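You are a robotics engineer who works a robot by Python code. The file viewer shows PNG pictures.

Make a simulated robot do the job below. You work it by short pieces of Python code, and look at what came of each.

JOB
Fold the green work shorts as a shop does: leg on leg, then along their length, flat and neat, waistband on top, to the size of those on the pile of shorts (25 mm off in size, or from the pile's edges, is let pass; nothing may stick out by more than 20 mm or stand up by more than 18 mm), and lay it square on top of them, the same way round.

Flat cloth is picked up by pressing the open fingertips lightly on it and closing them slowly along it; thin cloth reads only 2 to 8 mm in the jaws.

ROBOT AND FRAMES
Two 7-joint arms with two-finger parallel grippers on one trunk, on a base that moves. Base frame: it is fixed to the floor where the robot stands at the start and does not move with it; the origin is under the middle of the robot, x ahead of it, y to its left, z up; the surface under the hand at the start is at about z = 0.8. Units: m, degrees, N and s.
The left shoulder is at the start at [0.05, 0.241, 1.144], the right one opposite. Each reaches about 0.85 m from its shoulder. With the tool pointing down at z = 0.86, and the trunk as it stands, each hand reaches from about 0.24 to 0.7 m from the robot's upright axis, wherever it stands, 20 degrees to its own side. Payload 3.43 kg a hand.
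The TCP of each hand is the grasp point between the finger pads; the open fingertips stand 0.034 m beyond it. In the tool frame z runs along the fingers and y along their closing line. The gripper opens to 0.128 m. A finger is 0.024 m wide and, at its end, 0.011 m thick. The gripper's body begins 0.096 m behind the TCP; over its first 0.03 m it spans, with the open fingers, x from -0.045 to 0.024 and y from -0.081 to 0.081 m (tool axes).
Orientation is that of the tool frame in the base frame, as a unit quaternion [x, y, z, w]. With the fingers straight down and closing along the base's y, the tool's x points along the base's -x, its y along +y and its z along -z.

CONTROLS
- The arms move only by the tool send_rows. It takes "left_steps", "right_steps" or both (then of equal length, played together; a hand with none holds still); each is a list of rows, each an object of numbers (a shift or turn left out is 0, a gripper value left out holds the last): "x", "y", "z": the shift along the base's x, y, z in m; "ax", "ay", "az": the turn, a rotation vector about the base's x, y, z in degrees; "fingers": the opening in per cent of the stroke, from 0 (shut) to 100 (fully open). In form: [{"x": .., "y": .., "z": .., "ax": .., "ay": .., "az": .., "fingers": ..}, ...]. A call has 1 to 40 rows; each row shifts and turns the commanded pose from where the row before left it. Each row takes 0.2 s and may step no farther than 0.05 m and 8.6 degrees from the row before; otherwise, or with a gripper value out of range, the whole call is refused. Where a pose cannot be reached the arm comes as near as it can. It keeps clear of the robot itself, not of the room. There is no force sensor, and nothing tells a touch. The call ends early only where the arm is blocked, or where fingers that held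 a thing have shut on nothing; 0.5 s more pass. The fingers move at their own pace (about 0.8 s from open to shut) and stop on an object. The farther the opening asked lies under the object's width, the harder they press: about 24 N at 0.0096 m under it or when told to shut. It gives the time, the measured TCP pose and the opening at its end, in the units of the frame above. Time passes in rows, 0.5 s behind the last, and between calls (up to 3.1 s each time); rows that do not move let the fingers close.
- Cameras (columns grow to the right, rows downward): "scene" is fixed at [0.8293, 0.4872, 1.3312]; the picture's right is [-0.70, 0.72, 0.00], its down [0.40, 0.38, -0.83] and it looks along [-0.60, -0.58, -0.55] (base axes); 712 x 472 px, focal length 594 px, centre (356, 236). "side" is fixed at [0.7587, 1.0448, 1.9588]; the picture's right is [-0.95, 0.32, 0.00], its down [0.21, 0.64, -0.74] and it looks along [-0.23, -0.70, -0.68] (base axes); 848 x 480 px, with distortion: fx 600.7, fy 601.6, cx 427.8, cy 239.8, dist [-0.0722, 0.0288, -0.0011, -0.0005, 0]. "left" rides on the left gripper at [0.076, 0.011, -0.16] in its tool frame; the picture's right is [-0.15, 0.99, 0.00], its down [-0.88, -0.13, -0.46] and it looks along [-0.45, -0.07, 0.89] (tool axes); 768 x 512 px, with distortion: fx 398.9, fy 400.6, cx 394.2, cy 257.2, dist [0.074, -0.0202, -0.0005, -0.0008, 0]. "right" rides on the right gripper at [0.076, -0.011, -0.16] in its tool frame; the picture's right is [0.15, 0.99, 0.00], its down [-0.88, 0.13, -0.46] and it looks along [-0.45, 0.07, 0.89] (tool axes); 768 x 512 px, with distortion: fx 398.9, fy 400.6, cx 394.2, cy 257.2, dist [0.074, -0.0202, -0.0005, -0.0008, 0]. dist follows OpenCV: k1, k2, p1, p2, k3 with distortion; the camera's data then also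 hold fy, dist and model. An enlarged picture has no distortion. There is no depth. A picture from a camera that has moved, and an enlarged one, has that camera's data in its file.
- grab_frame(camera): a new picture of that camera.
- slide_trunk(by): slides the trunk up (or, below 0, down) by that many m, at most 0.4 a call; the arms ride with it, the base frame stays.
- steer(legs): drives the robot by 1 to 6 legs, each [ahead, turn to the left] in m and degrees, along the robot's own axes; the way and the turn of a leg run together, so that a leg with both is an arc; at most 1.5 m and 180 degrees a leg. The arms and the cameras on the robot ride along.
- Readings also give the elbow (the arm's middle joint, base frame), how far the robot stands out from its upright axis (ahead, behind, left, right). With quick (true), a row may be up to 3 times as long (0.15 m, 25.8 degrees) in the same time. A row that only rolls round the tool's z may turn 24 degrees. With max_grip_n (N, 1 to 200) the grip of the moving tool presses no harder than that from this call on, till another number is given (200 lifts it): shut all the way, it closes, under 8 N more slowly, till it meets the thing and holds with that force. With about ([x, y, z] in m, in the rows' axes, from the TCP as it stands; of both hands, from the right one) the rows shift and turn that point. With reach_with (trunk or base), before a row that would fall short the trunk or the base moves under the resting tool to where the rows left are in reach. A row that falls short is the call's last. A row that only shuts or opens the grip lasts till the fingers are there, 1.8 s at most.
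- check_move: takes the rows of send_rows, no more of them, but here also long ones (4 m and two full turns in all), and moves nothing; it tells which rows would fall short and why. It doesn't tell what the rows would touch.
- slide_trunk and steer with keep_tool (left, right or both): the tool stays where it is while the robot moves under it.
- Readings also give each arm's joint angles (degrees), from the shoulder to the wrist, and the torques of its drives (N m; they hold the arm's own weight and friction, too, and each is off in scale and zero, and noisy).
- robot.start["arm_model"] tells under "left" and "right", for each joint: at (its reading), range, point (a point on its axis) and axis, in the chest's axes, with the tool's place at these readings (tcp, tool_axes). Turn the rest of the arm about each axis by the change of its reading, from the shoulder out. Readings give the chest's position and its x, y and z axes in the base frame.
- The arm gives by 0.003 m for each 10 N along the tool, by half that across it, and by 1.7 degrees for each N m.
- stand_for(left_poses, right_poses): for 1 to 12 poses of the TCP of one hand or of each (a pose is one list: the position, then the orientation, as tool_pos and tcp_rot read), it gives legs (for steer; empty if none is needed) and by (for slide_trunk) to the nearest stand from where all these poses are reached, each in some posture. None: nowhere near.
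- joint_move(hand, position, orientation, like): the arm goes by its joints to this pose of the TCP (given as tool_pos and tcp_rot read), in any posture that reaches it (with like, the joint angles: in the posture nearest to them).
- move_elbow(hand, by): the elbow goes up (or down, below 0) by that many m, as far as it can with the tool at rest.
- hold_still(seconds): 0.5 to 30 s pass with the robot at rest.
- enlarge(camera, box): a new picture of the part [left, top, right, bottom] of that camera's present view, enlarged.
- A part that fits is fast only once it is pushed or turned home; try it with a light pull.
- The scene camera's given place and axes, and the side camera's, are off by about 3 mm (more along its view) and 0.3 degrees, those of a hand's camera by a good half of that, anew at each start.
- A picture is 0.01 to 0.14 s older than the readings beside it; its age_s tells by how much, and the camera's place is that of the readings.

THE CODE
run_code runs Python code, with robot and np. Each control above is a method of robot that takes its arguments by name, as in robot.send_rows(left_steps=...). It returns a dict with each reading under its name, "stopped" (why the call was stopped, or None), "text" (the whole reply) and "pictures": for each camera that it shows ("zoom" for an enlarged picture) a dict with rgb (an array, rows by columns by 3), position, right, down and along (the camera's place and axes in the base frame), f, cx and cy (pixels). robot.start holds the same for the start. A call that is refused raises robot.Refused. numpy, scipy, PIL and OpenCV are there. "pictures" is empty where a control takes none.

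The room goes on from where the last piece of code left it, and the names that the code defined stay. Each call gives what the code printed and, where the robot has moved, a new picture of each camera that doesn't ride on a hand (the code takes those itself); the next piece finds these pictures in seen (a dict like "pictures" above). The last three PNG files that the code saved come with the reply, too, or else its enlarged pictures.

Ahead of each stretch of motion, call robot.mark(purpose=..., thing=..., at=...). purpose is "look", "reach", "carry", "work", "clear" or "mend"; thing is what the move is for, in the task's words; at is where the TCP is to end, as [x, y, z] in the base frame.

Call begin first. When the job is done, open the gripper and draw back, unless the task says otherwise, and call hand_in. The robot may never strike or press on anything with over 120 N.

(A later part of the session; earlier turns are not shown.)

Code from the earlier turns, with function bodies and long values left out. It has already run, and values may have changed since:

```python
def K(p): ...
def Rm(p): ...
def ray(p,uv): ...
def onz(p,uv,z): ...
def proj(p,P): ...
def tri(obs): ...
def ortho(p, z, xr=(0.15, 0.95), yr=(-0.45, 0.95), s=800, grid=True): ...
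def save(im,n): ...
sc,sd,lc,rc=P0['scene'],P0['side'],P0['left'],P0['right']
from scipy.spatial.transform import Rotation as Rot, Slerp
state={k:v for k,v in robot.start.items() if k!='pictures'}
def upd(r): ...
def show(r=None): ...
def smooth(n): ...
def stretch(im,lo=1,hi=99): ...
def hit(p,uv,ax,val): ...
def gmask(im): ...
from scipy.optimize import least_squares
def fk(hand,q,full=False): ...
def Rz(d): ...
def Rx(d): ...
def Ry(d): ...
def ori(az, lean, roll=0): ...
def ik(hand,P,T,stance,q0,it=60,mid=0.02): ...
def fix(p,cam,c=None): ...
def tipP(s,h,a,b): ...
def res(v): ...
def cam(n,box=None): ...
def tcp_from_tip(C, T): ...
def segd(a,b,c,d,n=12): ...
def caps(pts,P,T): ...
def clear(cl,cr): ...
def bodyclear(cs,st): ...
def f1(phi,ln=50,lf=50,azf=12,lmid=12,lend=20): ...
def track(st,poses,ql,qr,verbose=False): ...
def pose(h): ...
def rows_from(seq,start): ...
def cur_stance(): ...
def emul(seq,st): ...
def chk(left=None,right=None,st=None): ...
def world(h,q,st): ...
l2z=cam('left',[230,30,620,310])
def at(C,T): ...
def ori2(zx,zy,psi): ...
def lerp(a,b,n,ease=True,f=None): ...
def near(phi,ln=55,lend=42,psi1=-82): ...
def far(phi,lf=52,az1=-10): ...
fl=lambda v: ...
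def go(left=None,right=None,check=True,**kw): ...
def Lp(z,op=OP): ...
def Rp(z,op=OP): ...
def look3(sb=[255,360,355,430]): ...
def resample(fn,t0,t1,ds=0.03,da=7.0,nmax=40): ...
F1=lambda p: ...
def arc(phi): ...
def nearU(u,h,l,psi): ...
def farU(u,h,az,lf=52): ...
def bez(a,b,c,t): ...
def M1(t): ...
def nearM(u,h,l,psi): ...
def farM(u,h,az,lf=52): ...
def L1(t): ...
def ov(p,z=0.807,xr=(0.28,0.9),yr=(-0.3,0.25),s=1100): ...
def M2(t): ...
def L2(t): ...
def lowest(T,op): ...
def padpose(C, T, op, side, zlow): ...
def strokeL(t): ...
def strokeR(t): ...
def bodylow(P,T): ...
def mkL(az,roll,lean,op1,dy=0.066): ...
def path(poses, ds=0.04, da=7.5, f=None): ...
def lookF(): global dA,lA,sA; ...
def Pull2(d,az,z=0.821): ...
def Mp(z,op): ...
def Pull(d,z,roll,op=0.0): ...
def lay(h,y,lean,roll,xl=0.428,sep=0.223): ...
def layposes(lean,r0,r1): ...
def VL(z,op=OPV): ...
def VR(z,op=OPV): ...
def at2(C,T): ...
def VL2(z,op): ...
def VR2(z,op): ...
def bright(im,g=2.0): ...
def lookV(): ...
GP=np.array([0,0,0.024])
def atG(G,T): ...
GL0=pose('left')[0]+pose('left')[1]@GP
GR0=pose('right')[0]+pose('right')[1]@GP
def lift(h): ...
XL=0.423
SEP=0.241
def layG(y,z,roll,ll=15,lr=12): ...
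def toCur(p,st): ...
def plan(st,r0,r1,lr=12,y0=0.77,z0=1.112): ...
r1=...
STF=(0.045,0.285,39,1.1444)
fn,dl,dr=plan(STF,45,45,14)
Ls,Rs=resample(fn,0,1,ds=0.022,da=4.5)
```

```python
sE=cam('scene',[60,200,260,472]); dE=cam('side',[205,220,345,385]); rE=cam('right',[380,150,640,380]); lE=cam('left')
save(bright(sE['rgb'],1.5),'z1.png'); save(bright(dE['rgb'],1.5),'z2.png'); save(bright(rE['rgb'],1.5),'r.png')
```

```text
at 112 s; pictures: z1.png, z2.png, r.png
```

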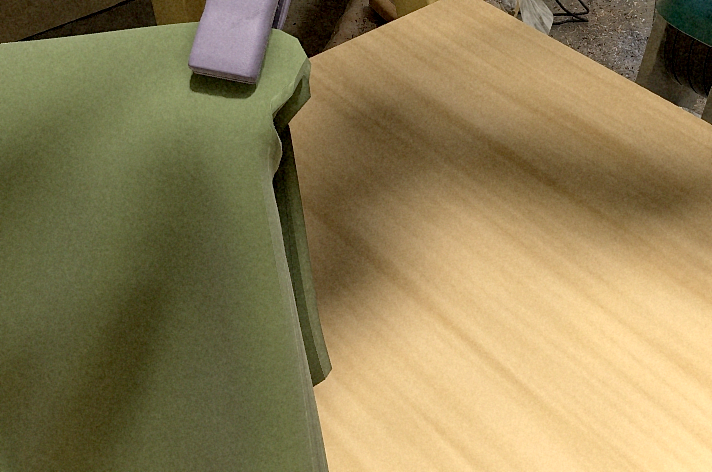

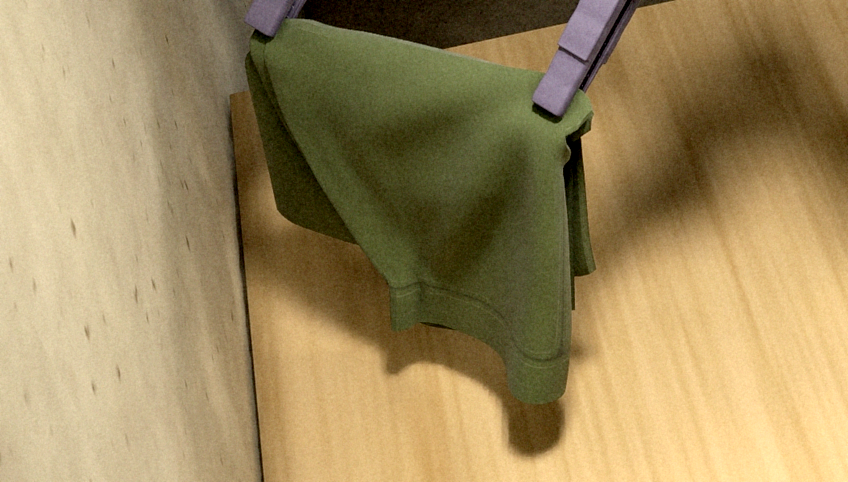

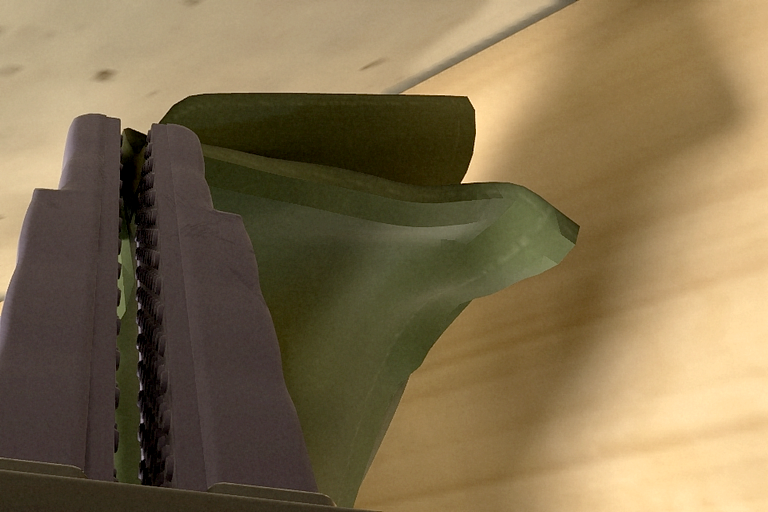

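```python
gl=pose('left')[0]+pose('left')[1]@GP; gr=pose('right')[0]+pose('right')[1]@GP
ex=(gr-gl); ex[2]=0; ex/=np.linalg.norm(ex); ey=np.array([-ex[1],ex[0],0])
def rel(X): d=X-gl; return np.round([d@ex,d@ey,d[2]],3)
print('G',gl,gr)
X,e=tri([(dE,(280,213)),(rE,(470,96))]); print('lower leg outer hem',rel(X),e)
X,e=tri([(sE,(330,372)),(dE,(595,270)),(lE,(563,197))]); print('top leg inner hem',rel(X),e)
def onplane(p,uv,off):
    o,v=ray(p,uv); return o+v*((gl+ey*off-o)@ey)/(v@ey)
for off in (0.0,0.02,0.04): print(off,'waist spine',rel(onplane(dE,(540,404),off)),'waist outer',rel(onplane(dE,(393,331),off)))
for z in (-0.17,-0.185): print('top outer hem',rel(onz(rE,(578,228),gl[2]+z)))
def drive(legs,st,n=12):
    x,y,h=st[:3]; out=[]
    for a,t in legs:
        for i in range(n):
            hm=np.radians(h+t/n/2); x+=a/n*np.cos(hm); y+=a/n*np.sin(hm); h+=t/n; out.append((x,y,h))
    return np.array(out)
STF=(0.045,0.295,39,1.1444); c=cur_stance()
def mk(v): return [[v[0],20],[0.04,58],[v[1],0],[0.10,39-78-c[2]]]
s=least_squares(lambda v:drive(mk(v),c)[-1][:2]-STF[:2],[-0.15,0.15]); legs=mk(s.x); print(legs)
D=drive(legs,c)
hip=np.array([[0.07,-0.16],[0.03,-0.225],[-0.13,-0.225],[0.07,0.16]])
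print('max hip x',max((d[0]+(hip@Rz(d[2])[:2,:2].T)[:,0].max()) for d in D))
tipr=(gr-[c[0],c[1],0])[:2]; print('max tip x',max(d[0]+(Rz(d[2])[:2,:2]@tipr)[0] for d in D), 'max tip y',max(d[1]+(Rz(d[2])[:2,:2]@tipr)[1] for d in D))
print('wall x',onz(fix(sd,'side'),(222,400),0.8), 'stands out',state['stands out'])
print('left wall',onz(r1,(180,85),0.0),'frame leg',onz(r1,(95,72),0.0),onz(r1,(8,175),0.0))
```

```text
G [0.6874 0.1445 1.1109] [ 0.8738 -0.0074  1.1099]
lower leg outer hem [ 0.282  0.017 -0.218] [0.0022, 0.0022]
top leg inner hem [-0.008  0.004 -0.182] [0.0015, 0.0013, 0.0004]
0.0 waist spine [ 0.072 -0.    -0.399] waist outer [ 0.212 -0.    -0.361]
0.02 waist spine [ 0.056  0.02  -0.366] waist outer [ 0.193  0.02  -0.329]
0.04 waist spine [ 0.04   0.04  -0.332] waist outer [ 0.173  0.04  -0.296]
top outer hem [ 0.248 -0.049 -0.17 ]
top outer hem [ 0.247 -0.045 -0.185]
[[np.float64(-0.16706064664552117), 20], [0.04, 58], [np.float64(0.20903947595795627), 0], [0.1, -38.9]]
max hip x 0.22097997177883894
max tip x 0.8600209033171939 max tip y 0.9764425258824316
wall x [0.9614 0.2125 0.8   ] stands out [0.8, 0.28, 0.38, 0.29]
Traceback (most recent call last):
  File "code73", line 26, in <module>
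    print('left wall',onz(r1,(180,85),0.0),'frame leg',onz(r1,(95,72),0.0),onz(r1,(8,175),0.0))
                      ~~~^^^^^^^^^^^^^^^^^
  File "code2", line 10, in onz
    o,v=ray(p,uv); return o+v*(z-o[2])/v[2]
        ~~~^^^^^^
  File "code2", line 5, in ray
    d=p.get('dist',None)
      ^^^^^
AttributeError: 'int' object has no attribute 'get'
at 112 s; pictures: none, as the robot has not moved
```

```python
ZPILE=0.826
def downpath(st,y0=0.79):
    pts=[(y0,0.262),(0.765,0.215),(0.725,0.17),(0.66,0.148),(0.585,0.088),(0.51,0.024)]
    P=[layG(y,ZPILE+h,45,lr=14) for y,h in pts]; return [toCur(p[0],st) for p in P],[toCur(p[1],st) for p in P]
for st in (STF,(0.045,0.31,39,1.1444),(0.055,0.31,38,1.1444),(0.05,0.32,36,1.1444),(0.035,0.30,40,1.1444),(0.055,0.32,40,1.1444)):
    print(st,chk(*downpath(st))[:250])
```

```text
(0.045, 0.295, 39, 1.1444) left hand would fall short: row 6 (row 6: the arm would meet the robot's body; short by 0.012 m and 0.0 degrees; no clear posture reaches the last pose from here; it does with the tool turned by [-11.0, 2.0, -10.0] degrees about the base axes; with r
(0.045, 0.31, 39, 1.1444) left hand would fall short: row 6 (row 6: the arm would meet the robot's body; short by 0.037 m and 0.0 degrees; no clear posture reaches the last pose from here; it does with the tool turned by [-11.0, 2.0, -10.0] degrees about the base axes; with r
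(0.055, 0.31, 38, 1.1444) left hand would fall short: row 6 (row 6: the arm would meet the robot's body; short by 0.025 m and 0.0 degrees; no clear posture reaches the last pose from here; it does with the tool turned by [-11.0, 2.0, -10.0] degrees about the base axes; with r
(0.05, 0.32, 36, 1.1444) left hand would fall short: row 6 (row 6: the arm would meet the robot's body; short by 0.025 m and 0.0 degrees; no clear posture reaches the last pose from here; it does with the tool turned by [-11.0, 1.0, -10.0] degrees about the base axes; with r
(0.035, 0.3, 40, 1.1444) left hand would fall short: row 6 (row 6: the arm would meet the robot's body; short by 0.037 m and 0.0 degrees; no clear posture reaches the last pose from here; it does with the tool turned by [-6.0, -8.0, -11.0] degrees about the base axes; with r
(0.055, 0.32, 40, 1.1444) left hand would fall short: row 6 (row 6: the arm would meet the robot's body; short by 0.048 m and 0.0 degrees; no clear posture reaches the last pose from here; it does with the tool turned by [-11.0, 2.0, -10.0] degrees about the base axes; with r
at 112 s; pictures: scene, side
```

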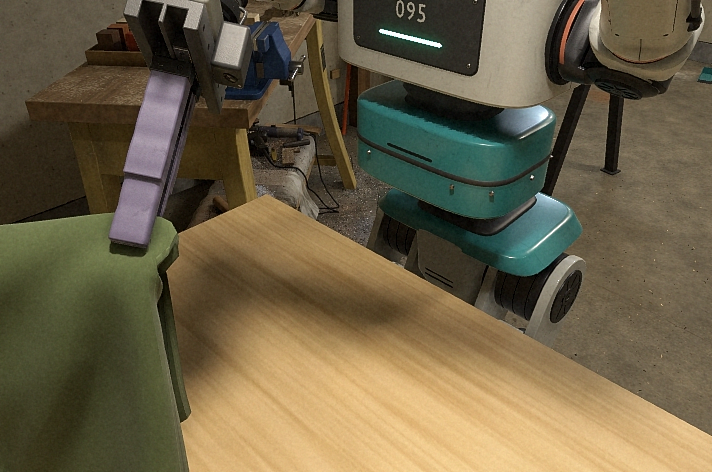

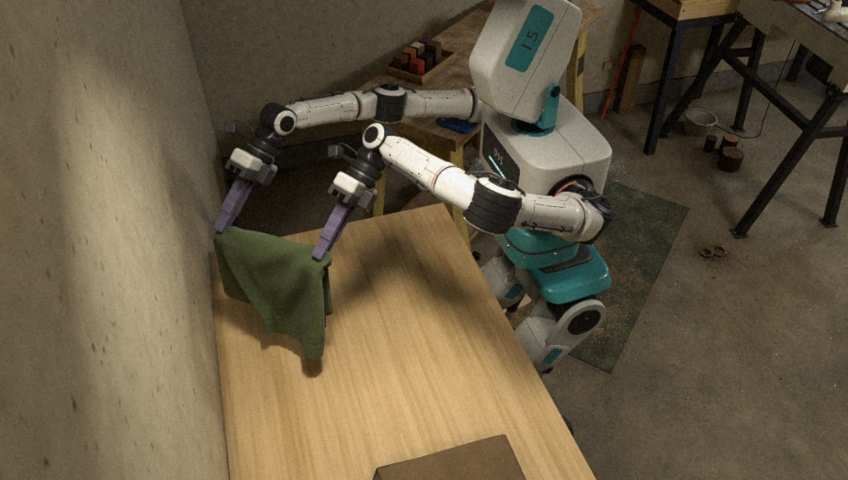

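```python
def downpath(st,y0=0.80,yend=0.495):
    pts=[(y0,0.27),(0.765,0.215),(0.725,0.17),(0.66,0.148),(0.585,0.088),(yend,0.024)]
    P=[layG(y,ZPILE+h,45,lr=14) for y,h in pts]; return [toCur(p[0],st) for p in P],[toCur(p[1],st) for p in P]
for st in ((0.05,0.28,37,1.1444),(0.06,0.29,35,1.1444),(0.06,0.30,33,1.1444),(0.06,0.27,37,1.1444),(0.07,0.31,31,1.1444),(0.07,0.29,33,1.1444),(0.07,0.33,28,1.1444)):
    print(st,chk(*downpath(st))[:160])
```

```text
(0.05, 0.28, 37, 1.1444) right hand would fall short: row 1, 2 (row 1: the arm is stretched; short by 0.044 m and 1.0 degrees; another posture of the arm reaches the last pose; with rea
(0.06, 0.29, 35, 1.1444) right hand would fall short: row 1 (row 1: the arm is stretched; short by 0.051 m and 2.0 degrees; another posture of the arm reaches the last pose; with reach_
(0.06, 0.3, 33, 1.1444) right hand would fall short: row 1 (row 1: joint 4 at its end (1 is at the shoulder); short by 0.061 m and 4.0 degrees; another posture of the arm reaches the l
(0.06, 0.27, 37, 1.1444) right hand would fall short: row 1, 2 (row 1: the arm is stretched; short by 0.054 m and 1.0 degrees; another posture of the arm reaches the last pose; with rea
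(0.07, 0.31, 31, 1.1444) right hand would fall short: row 1 (row 1: the arm is stretched; short by 0.053 m and 4.0 degrees; another posture of the arm reaches the last pose; with reach_
(0.07, 0.29, 33, 1.1444) right hand would fall short: row 1 (row 1: the arm is stretched; short by 0.068 m and 4.0 degrees; another posture of the arm reaches the last pose; with reach_
(0.07, 0.33, 28, 1.1444) left hand would fall short: row 6 (row 6: the arm would meet the robot's body; short by 0.023 m and 0.0 degrees; the last pose is in reach with the trunk moved
at 112 s; pictures: scene, side
```

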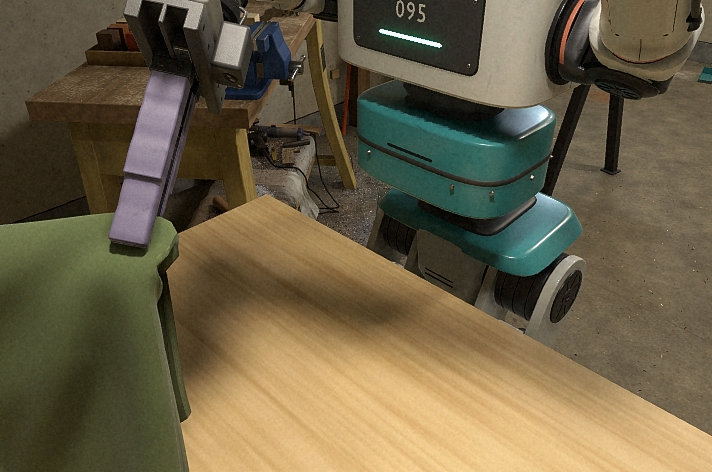

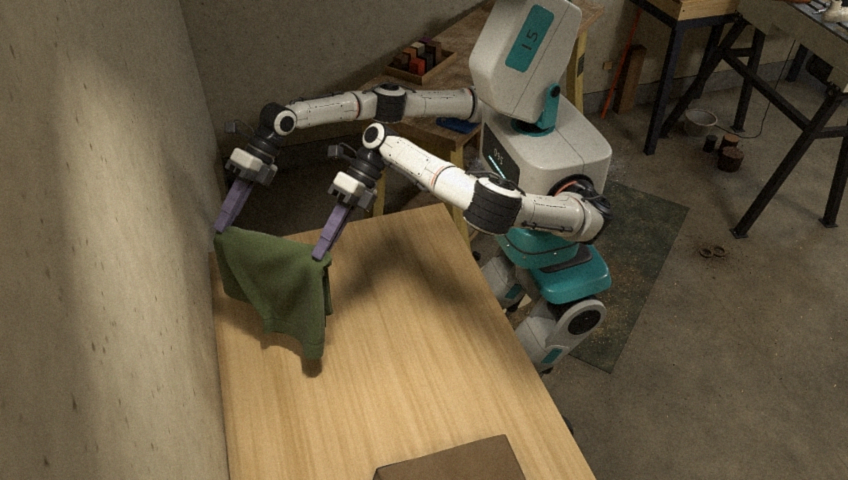

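```python
robot.mark(purpose='carry',thing='folded green work shorts to the pile of shorts',at=fl(layG(0.51,0.85,40)[0][0]))
r=upd(robot.steer(legs=[[float(a),float(b)] for a,b in legs])); show(r)
CMD={h:pose(h) for h in ('left','right')}
gl=pose('left')[0]+pose('left')[1]@GP; gr=pose('right')[0]+pose('right')[1]@GP; print(gl,gr)
rF=cam('right'); lF=cam('left'); save(bright(rF['rgb'],1.3),'r.png'); save(bright(lF['rgb'],1.3),'l.png')
```

```text
stopped None
time 119.3
left_tool_pos [0.4226, 0.7656, 1.1279]
left_tcp_rot [0.915, -0.039, 0.13, -0.381]
left_gripper_width 0.0062
left_joint angles [121.9, 17.6, -104.7, 91.4, -106.6, 94.0, 25.7]
left_elbow [0.093, 0.741, 1.299]
right_tool_pos [0.6638, 0.7618, 1.1262]
right_tcp_rot [0.914, -0.012, 0.135, -0.382]
right_gripper_width 0.0053
right_joint angles [102.0, 0.7, -82.4, 26.9, 93.0, -56.5, -114.4]
right_elbow [0.462, 0.342, 1.211]
robot x, y, heading [0.0449, 0.3011, 37.9]
chest position [0.0455, 0.3016, 1.1444]
stands out [0.8, 0.28, 0.38, 0.29]
[0.429  0.7821 1.1117] [0.6699 0.7785 1.1101]
at 119 s; pictures: scene, side, r.png, l.png
```

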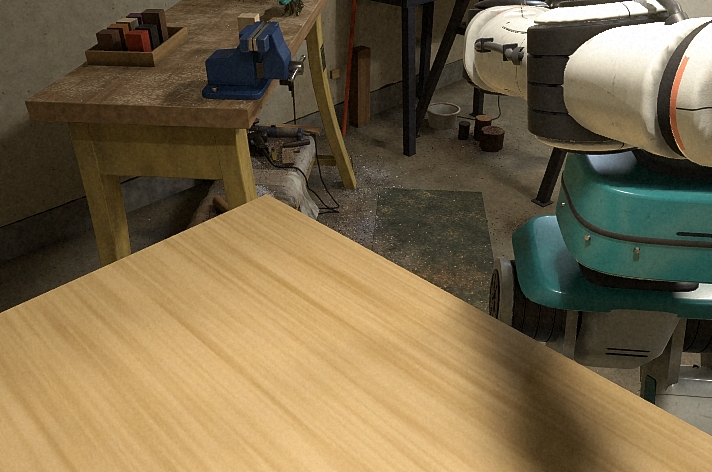

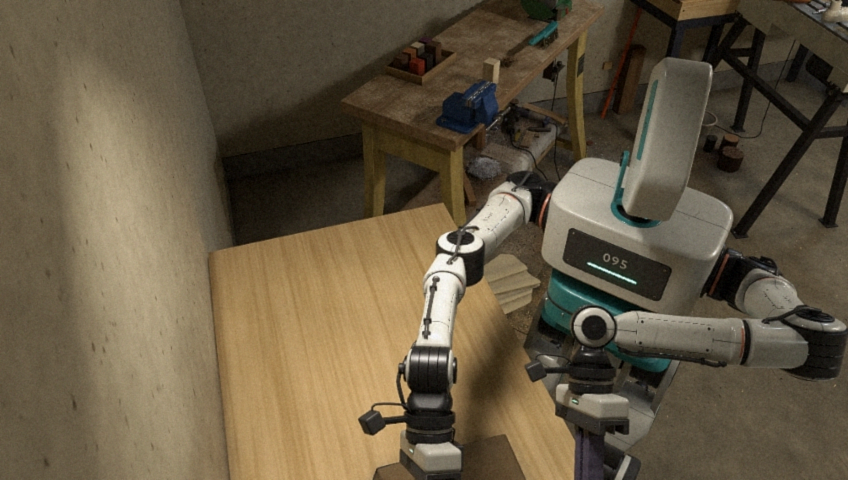

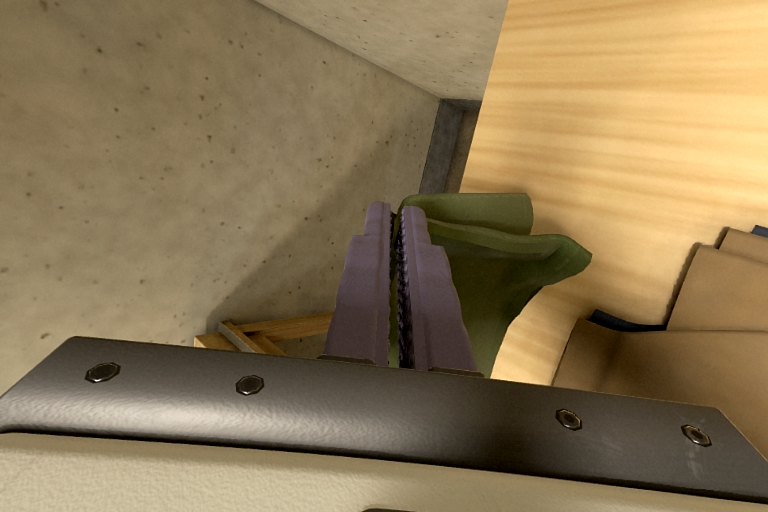

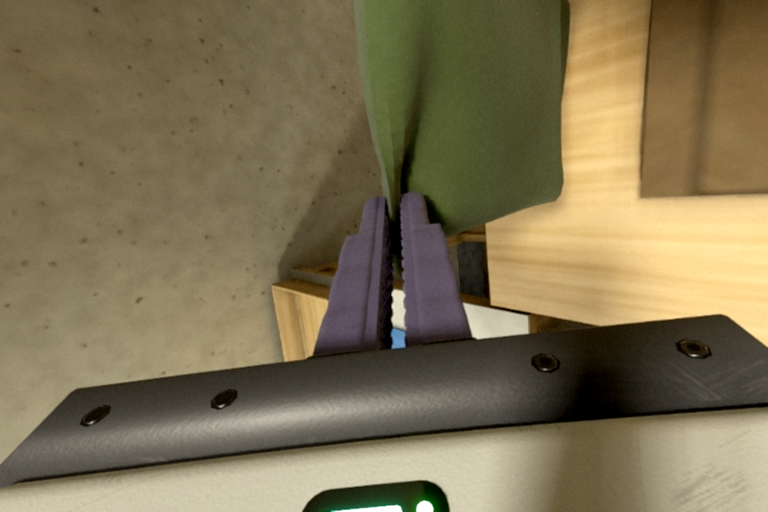

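```python
print('near waist corner',onz(lF,(640,197),0.822),tri([(lF,(640,197)),(l2z,(651,139))]))
print('hem corners',onz(rF,(698,243),0.82),onz(rF,(727,227),0.818),'waist far',onz(rF,(579,318),0.822))
print('table corner',onz(lF,(490,305),0.8))
from scipy.interpolate import PchipInterpolator as PC
ys=[0.780,0.762,0.727,0.662,0.585,0.515]; hs=[0.285,0.222,0.170,0.148,0.090,0.026]; ts=np.linspace(0,1,6)
fy,fh=PC(ts,ys),PC(ts,hs)
g0=[CMD[h][0]+CMD[h][1]@GP for h in ('left','right')]; T0s=[CMD[h][1] for h in ('left','right')]
def down(t,rend=40):
    a=layG(float(fy(t)),ZPILE+float(fh(t)),45+(rend-45)*max(0,(t-0.6)/0.4),lr=14); b=layG(ys[0],ZPILE+hs[0],45,lr=14); k=max(0,1-t/0.3); out=[]
    for i in range(2):
        G=a[i][0]+a[i][1]@GP+k*(g0[i]-(b[i][0]+b[i][1]@GP)); T=Rot.from_rotvec(k*Rot.from_matrix(T0s[i]@b[i][1].T).as_rotvec()).as_matrix()@a[i][1]
        out.append(atG(G,T))
    return tuple(out)
for rend in (45,40,35):
    Ls,Rs=resample(lambda t:down(t,rend),0,1,ds=0.02); print(rend,len(Ls),chk(Ls,Rs)[:200])
```

```text
near waist corner [0.4077 0.7671 0.822 ] (array([0.4053, 0.7739, 0.7963]), [0.0011, 0.0011])
hem corners [0.6986 0.6867 0.82  ] [0.7162 0.6731 0.818 ] waist far [0.6002 0.7545 0.822 ]
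table corner [0.2639 0.9542 0.8   ]
45 22 left hand would fall short: row 21, 22 (row 21: the arm would meet the robot's body; short by 0.007 m and 0.0 degrees; no clear posture reaches the last pose from here; it does with the base -0.1 m ah
40 22 every row is in reach
35 22 every row is in reach
at 122 s; pictures: scene, side
```

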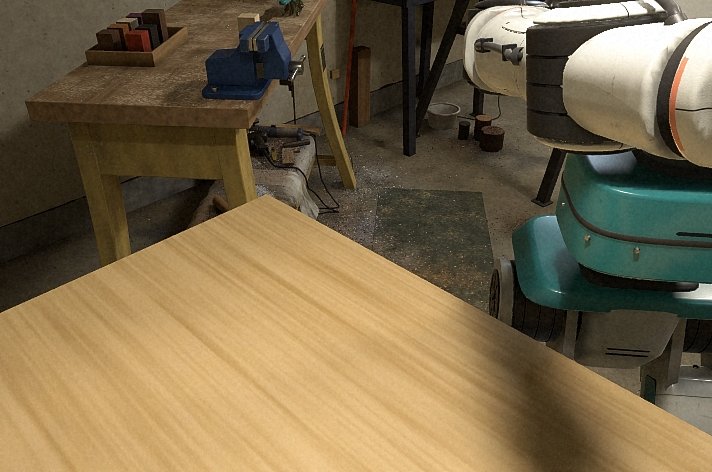

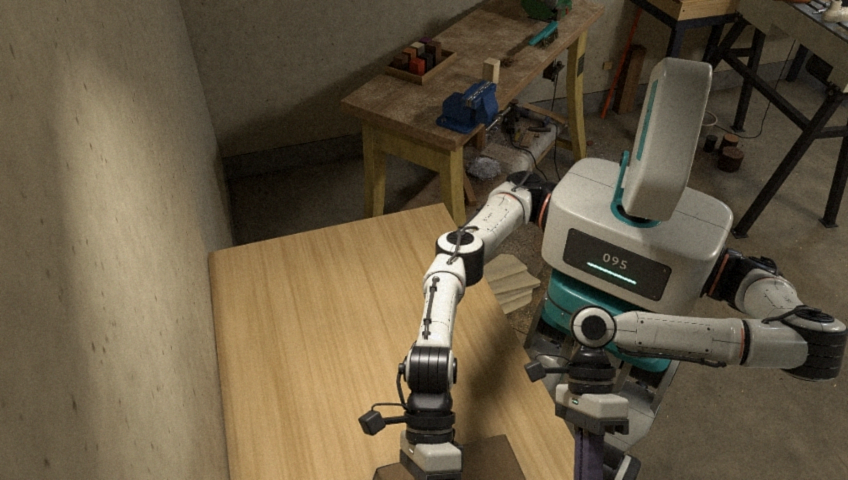

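```python
XL=0.426
Ls,Rs=resample(lambda t:down(t,40),0,0.62,ds=0.018); print(len(Ls))
r=go(Ls,Rs)
def lookP():
    global rG,lG,dG
    rG=cam('right'); lG=cam('left'); dG=cam('side',[360,350,620,480])
    save(bright(rG['rgb'],1.3),'r.png'); save(bright(lG['rgb'],1.3),'l.png'); save(bright(dG['rgb'],1.3),'z1.png')
lookP()
```

```text
14
left err mm [ 0.6 -0.7  0.2] deg [-0.04  0.09 -0.13] tip [0.4176 0.6628 0.9613] w 0.0062 q [109.1, 1.4, -107.7, 99.4, -111.3, 98.9, 53.2] tau [12.25, 2.17, 5.44, -0.91, -0.39, 0.64, 0.06]
right err mm [-0.1  0.1  1.5] deg [ 0.46 -0.04  0.09] tip [0.6577 0.6634 0.9625] w 0.0053 q [90.2, 35.3, -90.1, 79.2, 78.3, -43.2, -92.2] tau [16.3, 0.2, 7.93, -1.74, -0.34, 0.84, 0.06]
t 125.4
at 125 s; pictures: scene, side, r.png, l.png, z1.png
```

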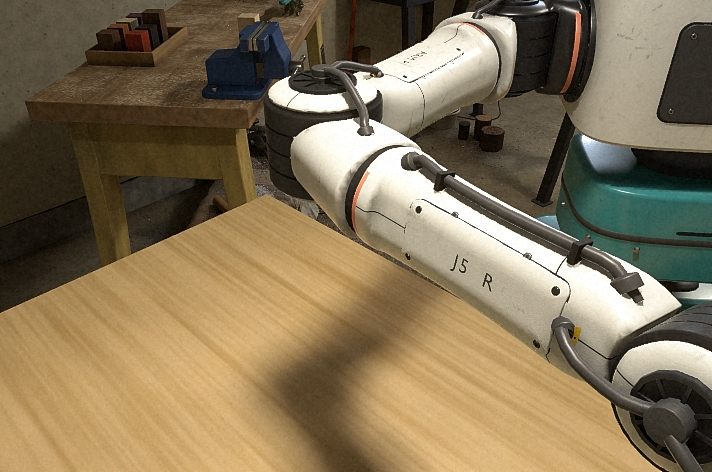

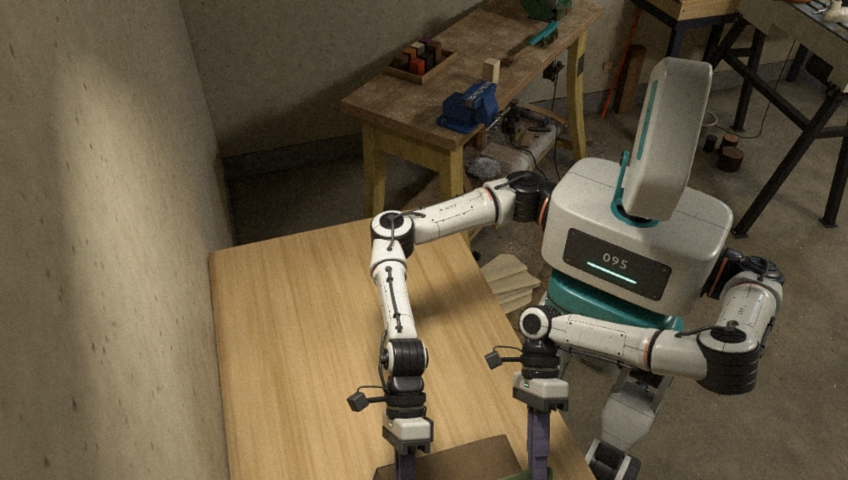

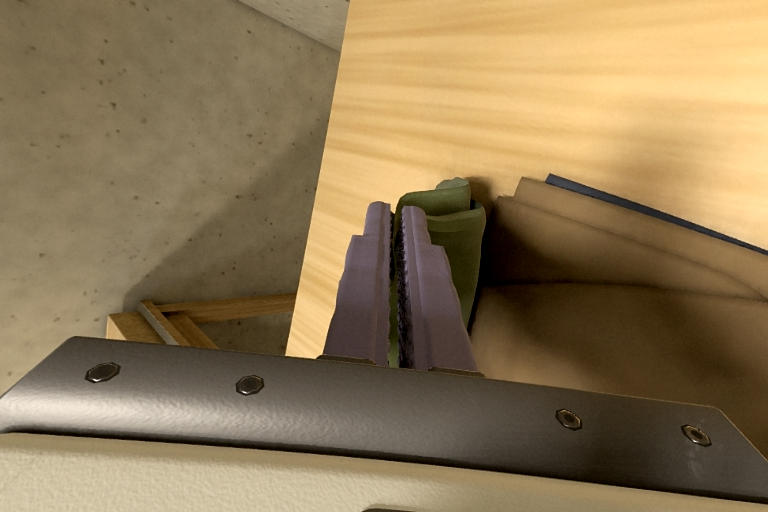

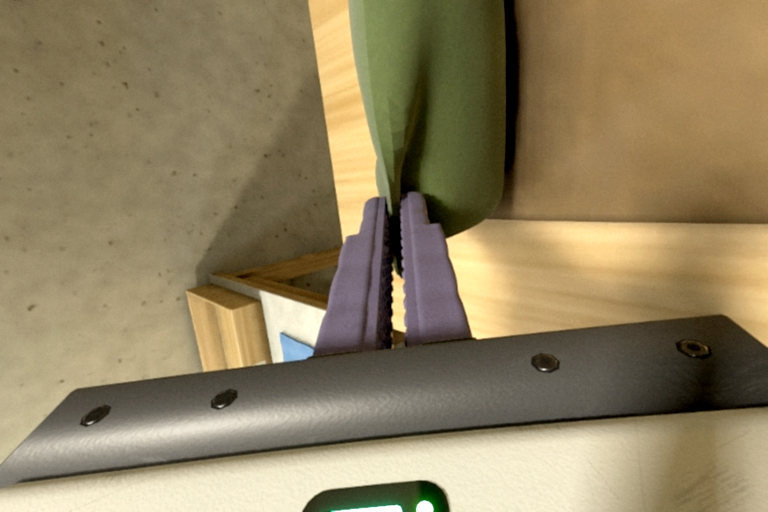

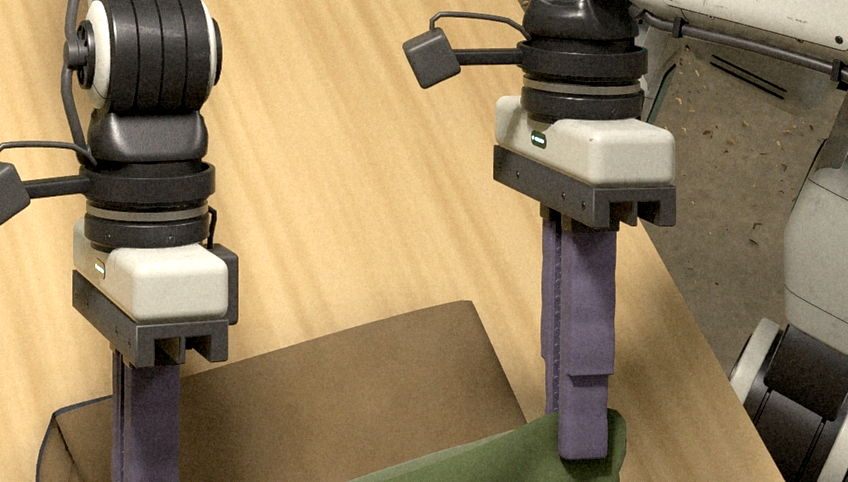

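```python
save(bright(cam('right',[380,160,560,380])['rgb'],1.8),'r.png'); save(bright(cam('left',[400,0,620,260])['rgb'],1.8),'l.png')
```

```text
at 125 s; pictures: r.png, l.png
```

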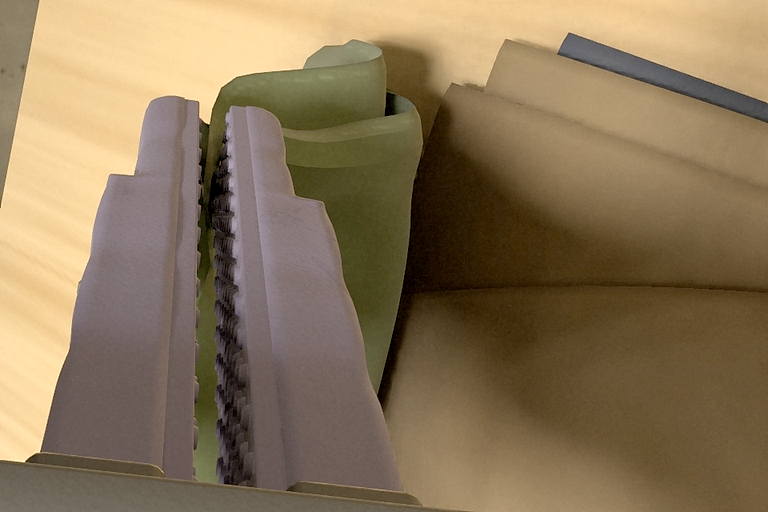

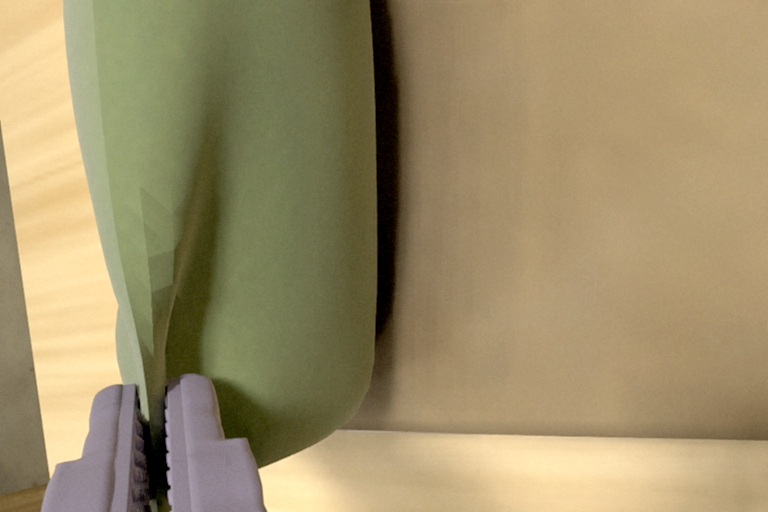

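```python
Ls,Rs=resample(lambda t:down(t,40),0.62,0.97,ds=0.018); print(len(Ls))
r=go(Ls,Rs)
lookP()
k=dict(xr=(0.35,0.78),yr=(0.42,0.9),s=1300)
save(bright(np.hstack([ortho(lG,0.835,**k),ortho(rG,0.835,**k)]),1.3),'o.png')
```

```text
12
left err mm [ 0.5 -0.2  0.6] deg [ 0.39 -0.   -0.22] tip [0.4176 0.5331 0.8528] w 0.0062 q [93.6, -17.8, -109.7, 89.3, -115.7, 101.6, 66.4] tau [10.53, -0.19, 5.81, 0.85, -0.08, 0.22, 0.1]
right err mm [0.3 0.5 0.9] deg [ 0.44 -0.21  0.28] tip [0.6581 0.5333 0.8529] w 0.0053 q [81.8, 54.8, -96.0, 95.9, 71.2, -35.2, -92.3] tau [11.74, 2.03, 7.35, -1.01, -0.17, 0.54, -0.04]
t 128.4
at 128 s; pictures: scene, side, l.png, z1.png, o.png
```

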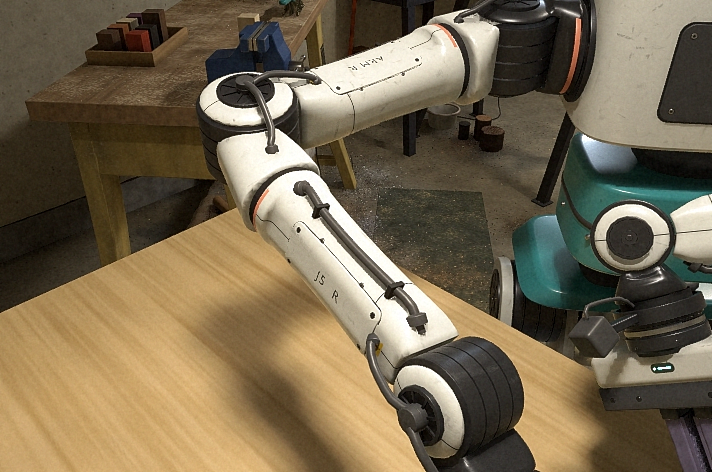

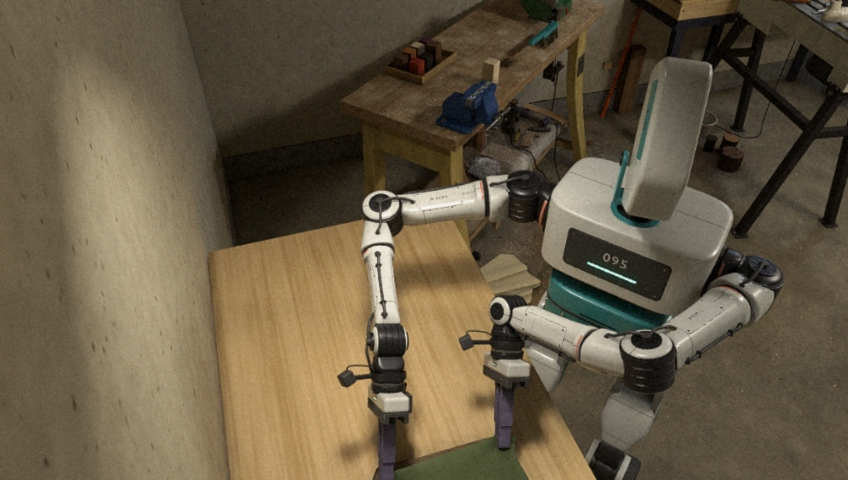

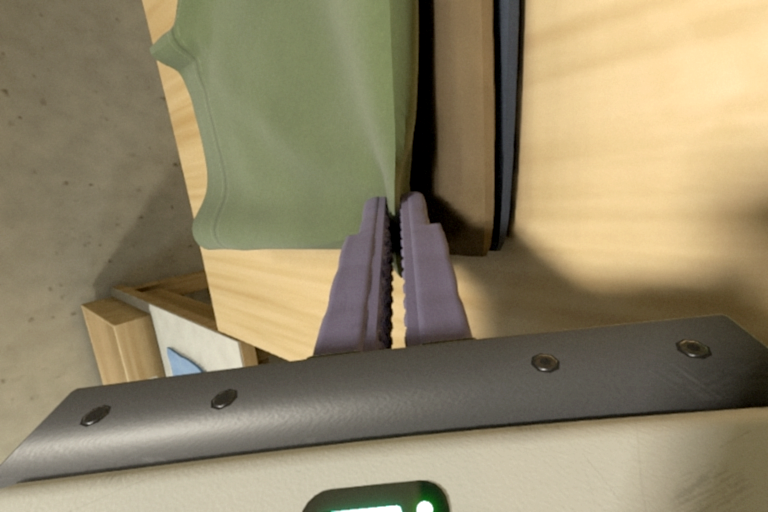

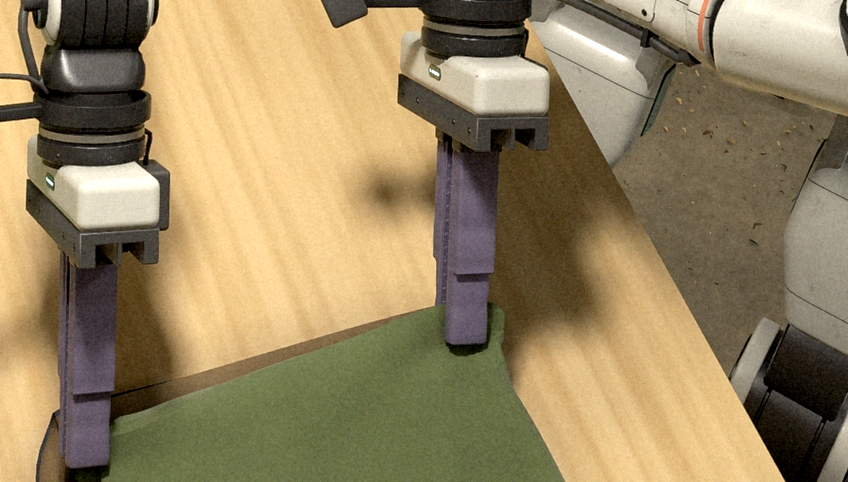

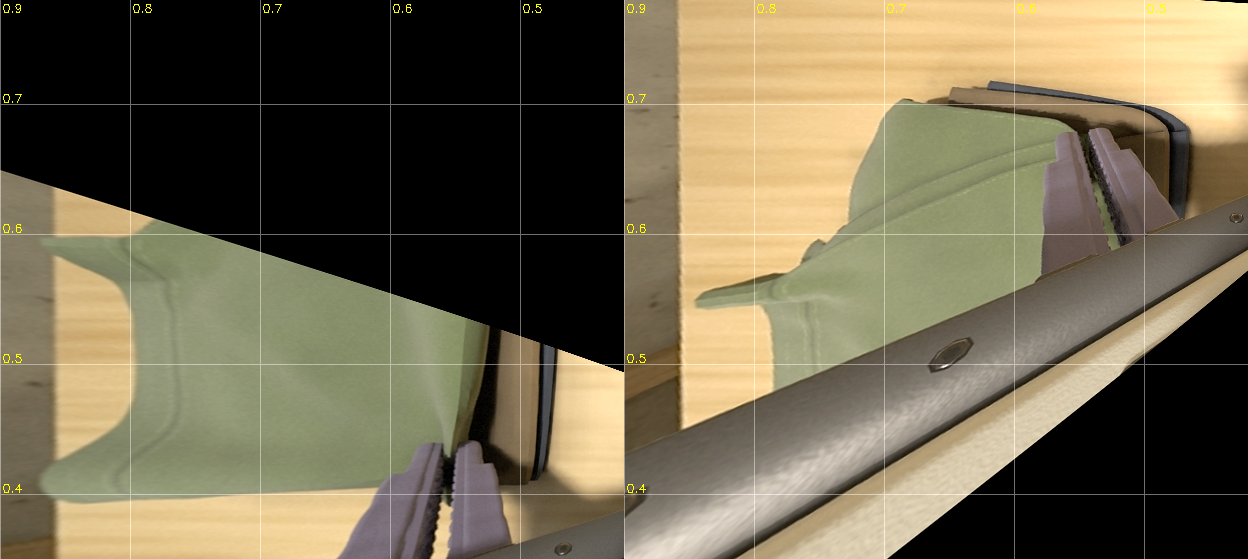

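```python
def endG(y,z,rl,rr): return layG(y,z,rl,lr=14)[0],layG(y,z,rr,lr=14)[1]
for rl in (40,36,32,28):
    a=[endG(0.515,0.855,(40+rl)/2,43),endG(0.505,0.851,rl,45)]
    T=a[-1][0][1]; wl=(a[-1][0][0]+[0,-0.022,0.010],T); wr=(a[-1][1][0]+[0,-0.022,0.010],a[-1][1][1])
    print(rl,chk([x[0] for x in a],[x[1] for x in a])[:120],'|',chk([x[0] for x in a]+[wl],[x[1] for x in a]+[wr])[:120])
for hd in (33,30,27):
    st=(cur_stance()[0],cur_stance()[1],hd,cur_stance()[3]); a=[endG(0.526,0.86,41,41),endG(0.505,0.851,45,45),endG(0.48,0.865,45,45)]
    print(hd,chk([x[0] for x in a],[x[1] for x in a],st)[:120])
```

```text
40 every row is in reach | left hand would fall short: row 3 (row 3: the arm would meet the robot's body; short by 0.024 m and 0.0 degrees; no clea
36 every row is in reach | left hand would fall short: row 3 (row 3: the arm would meet the robot's body; short by 0.023 m and 0.0 degrees; no clea
32 every row is in reach | every row is in reach
28 every row is in reach | every row is in reach
33 left hand would fall short: row 3 (row 3: the arm would meet the robot's body; short by 0.019 m and 0.0 degrees; no clea
30 left hand would fall short: row 3 (row 3: the arm would meet the robot's body; short by 0.019 m and 0.0 degrees; no clea
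27 every row is in reach
at 128 s; pictures: scene, side
```

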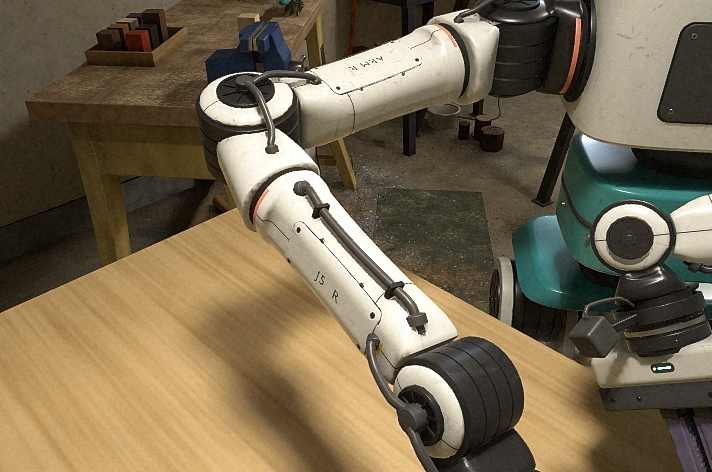

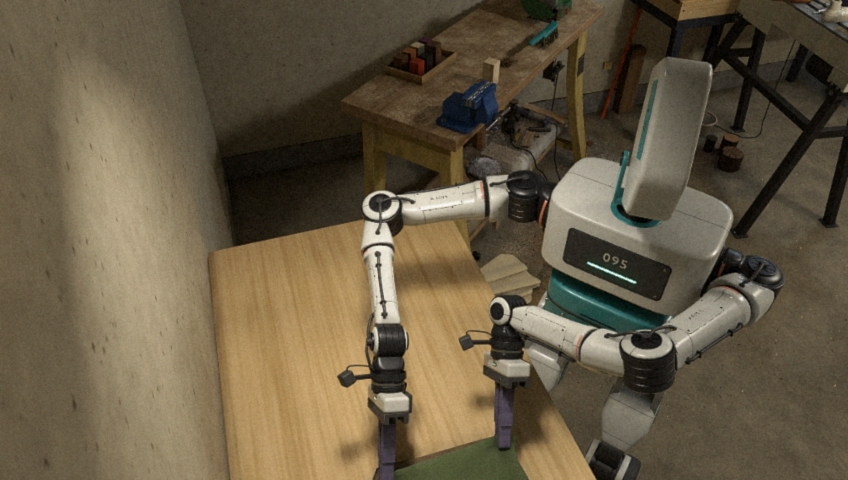

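```python
def endG(yl,yr,z,rl,rr): return layG(yl,z,rl,lr=14)[0],layG(yr,z,rr,lr=14)[1]
a=[endG(0.522,0.521,0.858,39.5,42),endG(0.515,0.512,0.854,38,44),endG(0.510,0.506,0.851,36.5,45),endG(0.508,0.503,0.850,36,45)]
r=go([x[0] for x in a],[x[1] for x in a])
lookP()
save(bright(np.hstack([ortho(lG,0.84,**k),ortho(rG,0.84,**k)]),1.3),'o.png')
```

```text
left err mm [0.7 0.7 2.2] deg [ 0.65 -0.24  0.12] tip [0.4178 0.5163 0.8419] w 0.0067 q [92.1, -17.7, -108.5, 88.9, -115.5, 99.6, 67.3] tau [7.7, -0.86, 5.82, 1.68, 0.6, -0.86, 0.19]
right err mm [-0.   1.4  3.2] deg [ 0.73 -0.34 -0.09] tip [0.658  0.5131 0.844 ] w 0.0056 q [77.9, 60.2, -95.9, 98.8, 69.1, -26.9, -92.5] tau [10.1, 3.17, 5.73, -1.7, -0.2, -0.32, -0.06]
t 129.9
at 130 s; pictures: scene, side, l.png, z1.png, o.png
```

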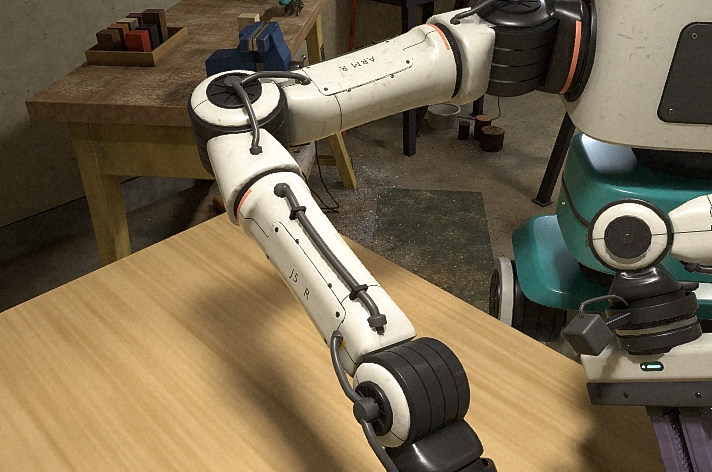

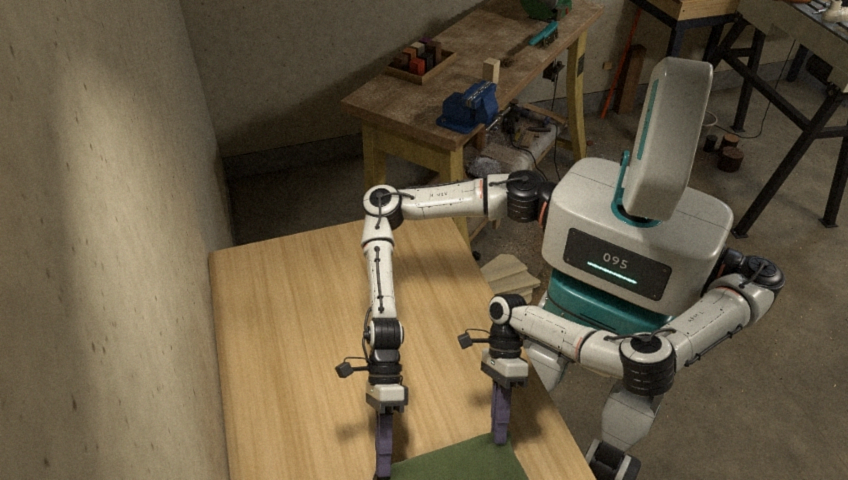

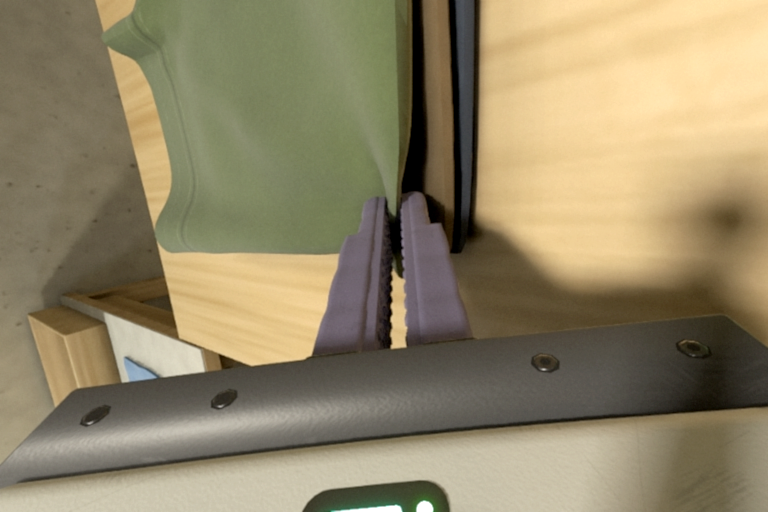

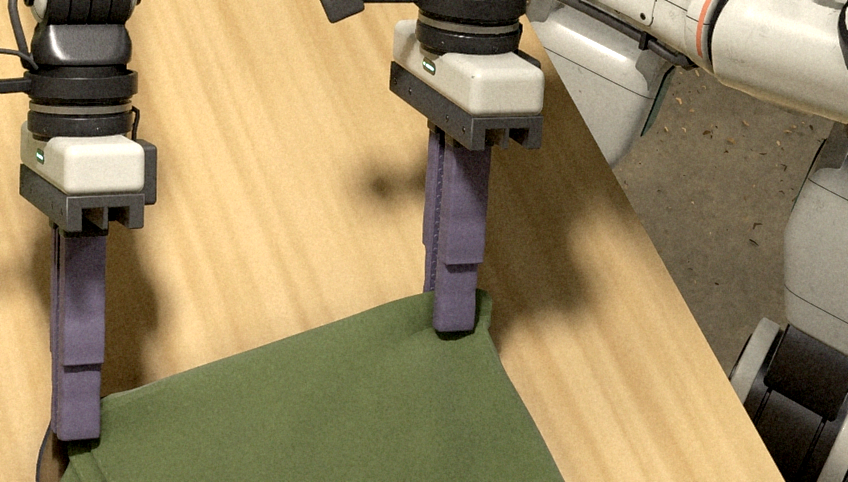

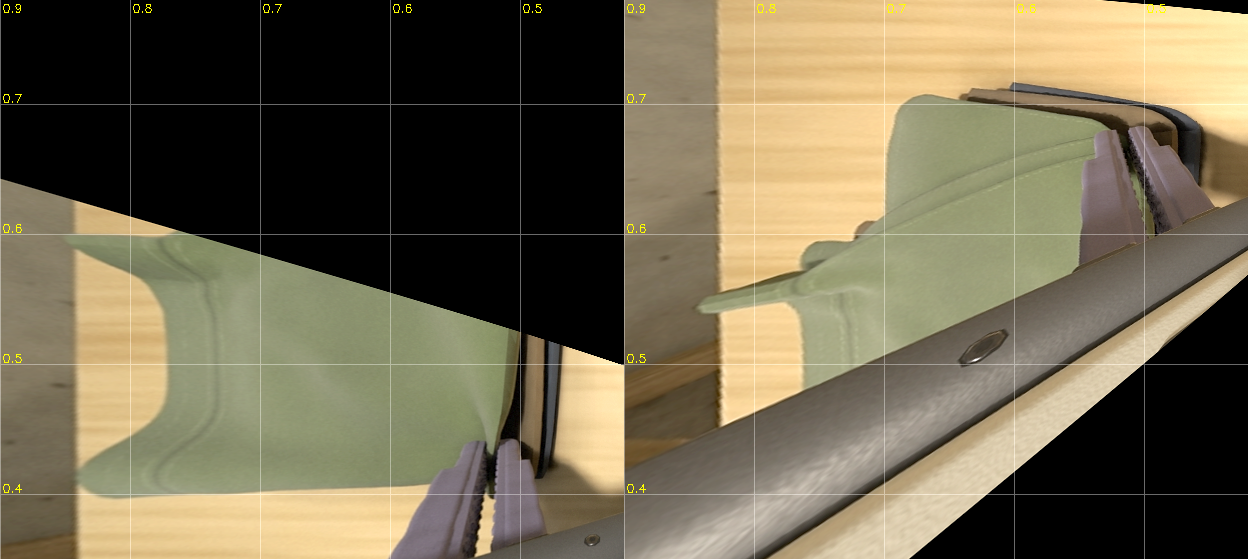

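```python
def relG(dy,dz,rl,rr,op):
    a,b=endG(0.508+dy,0.503+dy,0.851+dz,rl,rr); return a+(op,),b+(op,)
seq=[relG(0.001,0.005,36,45,0.022),relG(0.003,0.008,36,45,0.022),relG(0.003,0.008,36,45,0.022),relG(-0.004,0.009,34,45,0.022),relG(-0.014,0.011,30,45,0.022),relG(-0.026,0.016,25,43,0.022),relG(-0.035,0.028,19,40,0.022),relG(-0.036,0.048,13,35,0.022),relG(-0.03,0.07,8,30,0.022),relG(-0.022,0.085,5,26,0.022)]
robot.mark(purpose='clear',thing='folded green work shorts',at=fl(seq[-1][0][0]))
r=go([s[0] for s in seq],[s[1] for s in seq])
lookP()
save(bright(np.hstack([ortho(lG,0.845,**k),ortho(rG,0.845,**k)]),1.3),'o.png'); save(bright(np.vstack([lG['rgb'],rG['rgb']]),1.3),'l.png'); save(bright(dG['rgb'],1.3),'z1.png')
```

```text
left err mm [ 0.5 -0.1  0.4] deg [ 0.07  0.02 -0.06] tip [0.4175 0.4868 0.9237] w 0.0216 q [93.3, 2.1, -85.8, 98.3, -101.7, 90.4, 59.1] tau [12.01, -0.27, 6.61, 0.43, -0.17, -0.13, 0.1]
right err mm [0.4 0.1 0.3] deg [0.19 0.15 0.08] tip [0.6581 0.486  0.9247] w 0.0216 q [94.9, 54.8, -94.0, 97.3, 82.2, -60.9, -98.5] tau [11.83, -0.1, 7.33, -1.43, -0.13, 0.59, 0.01]
t 132.9
at 133 s; pictures: scene, side, o.png, l.png, z1.png
```

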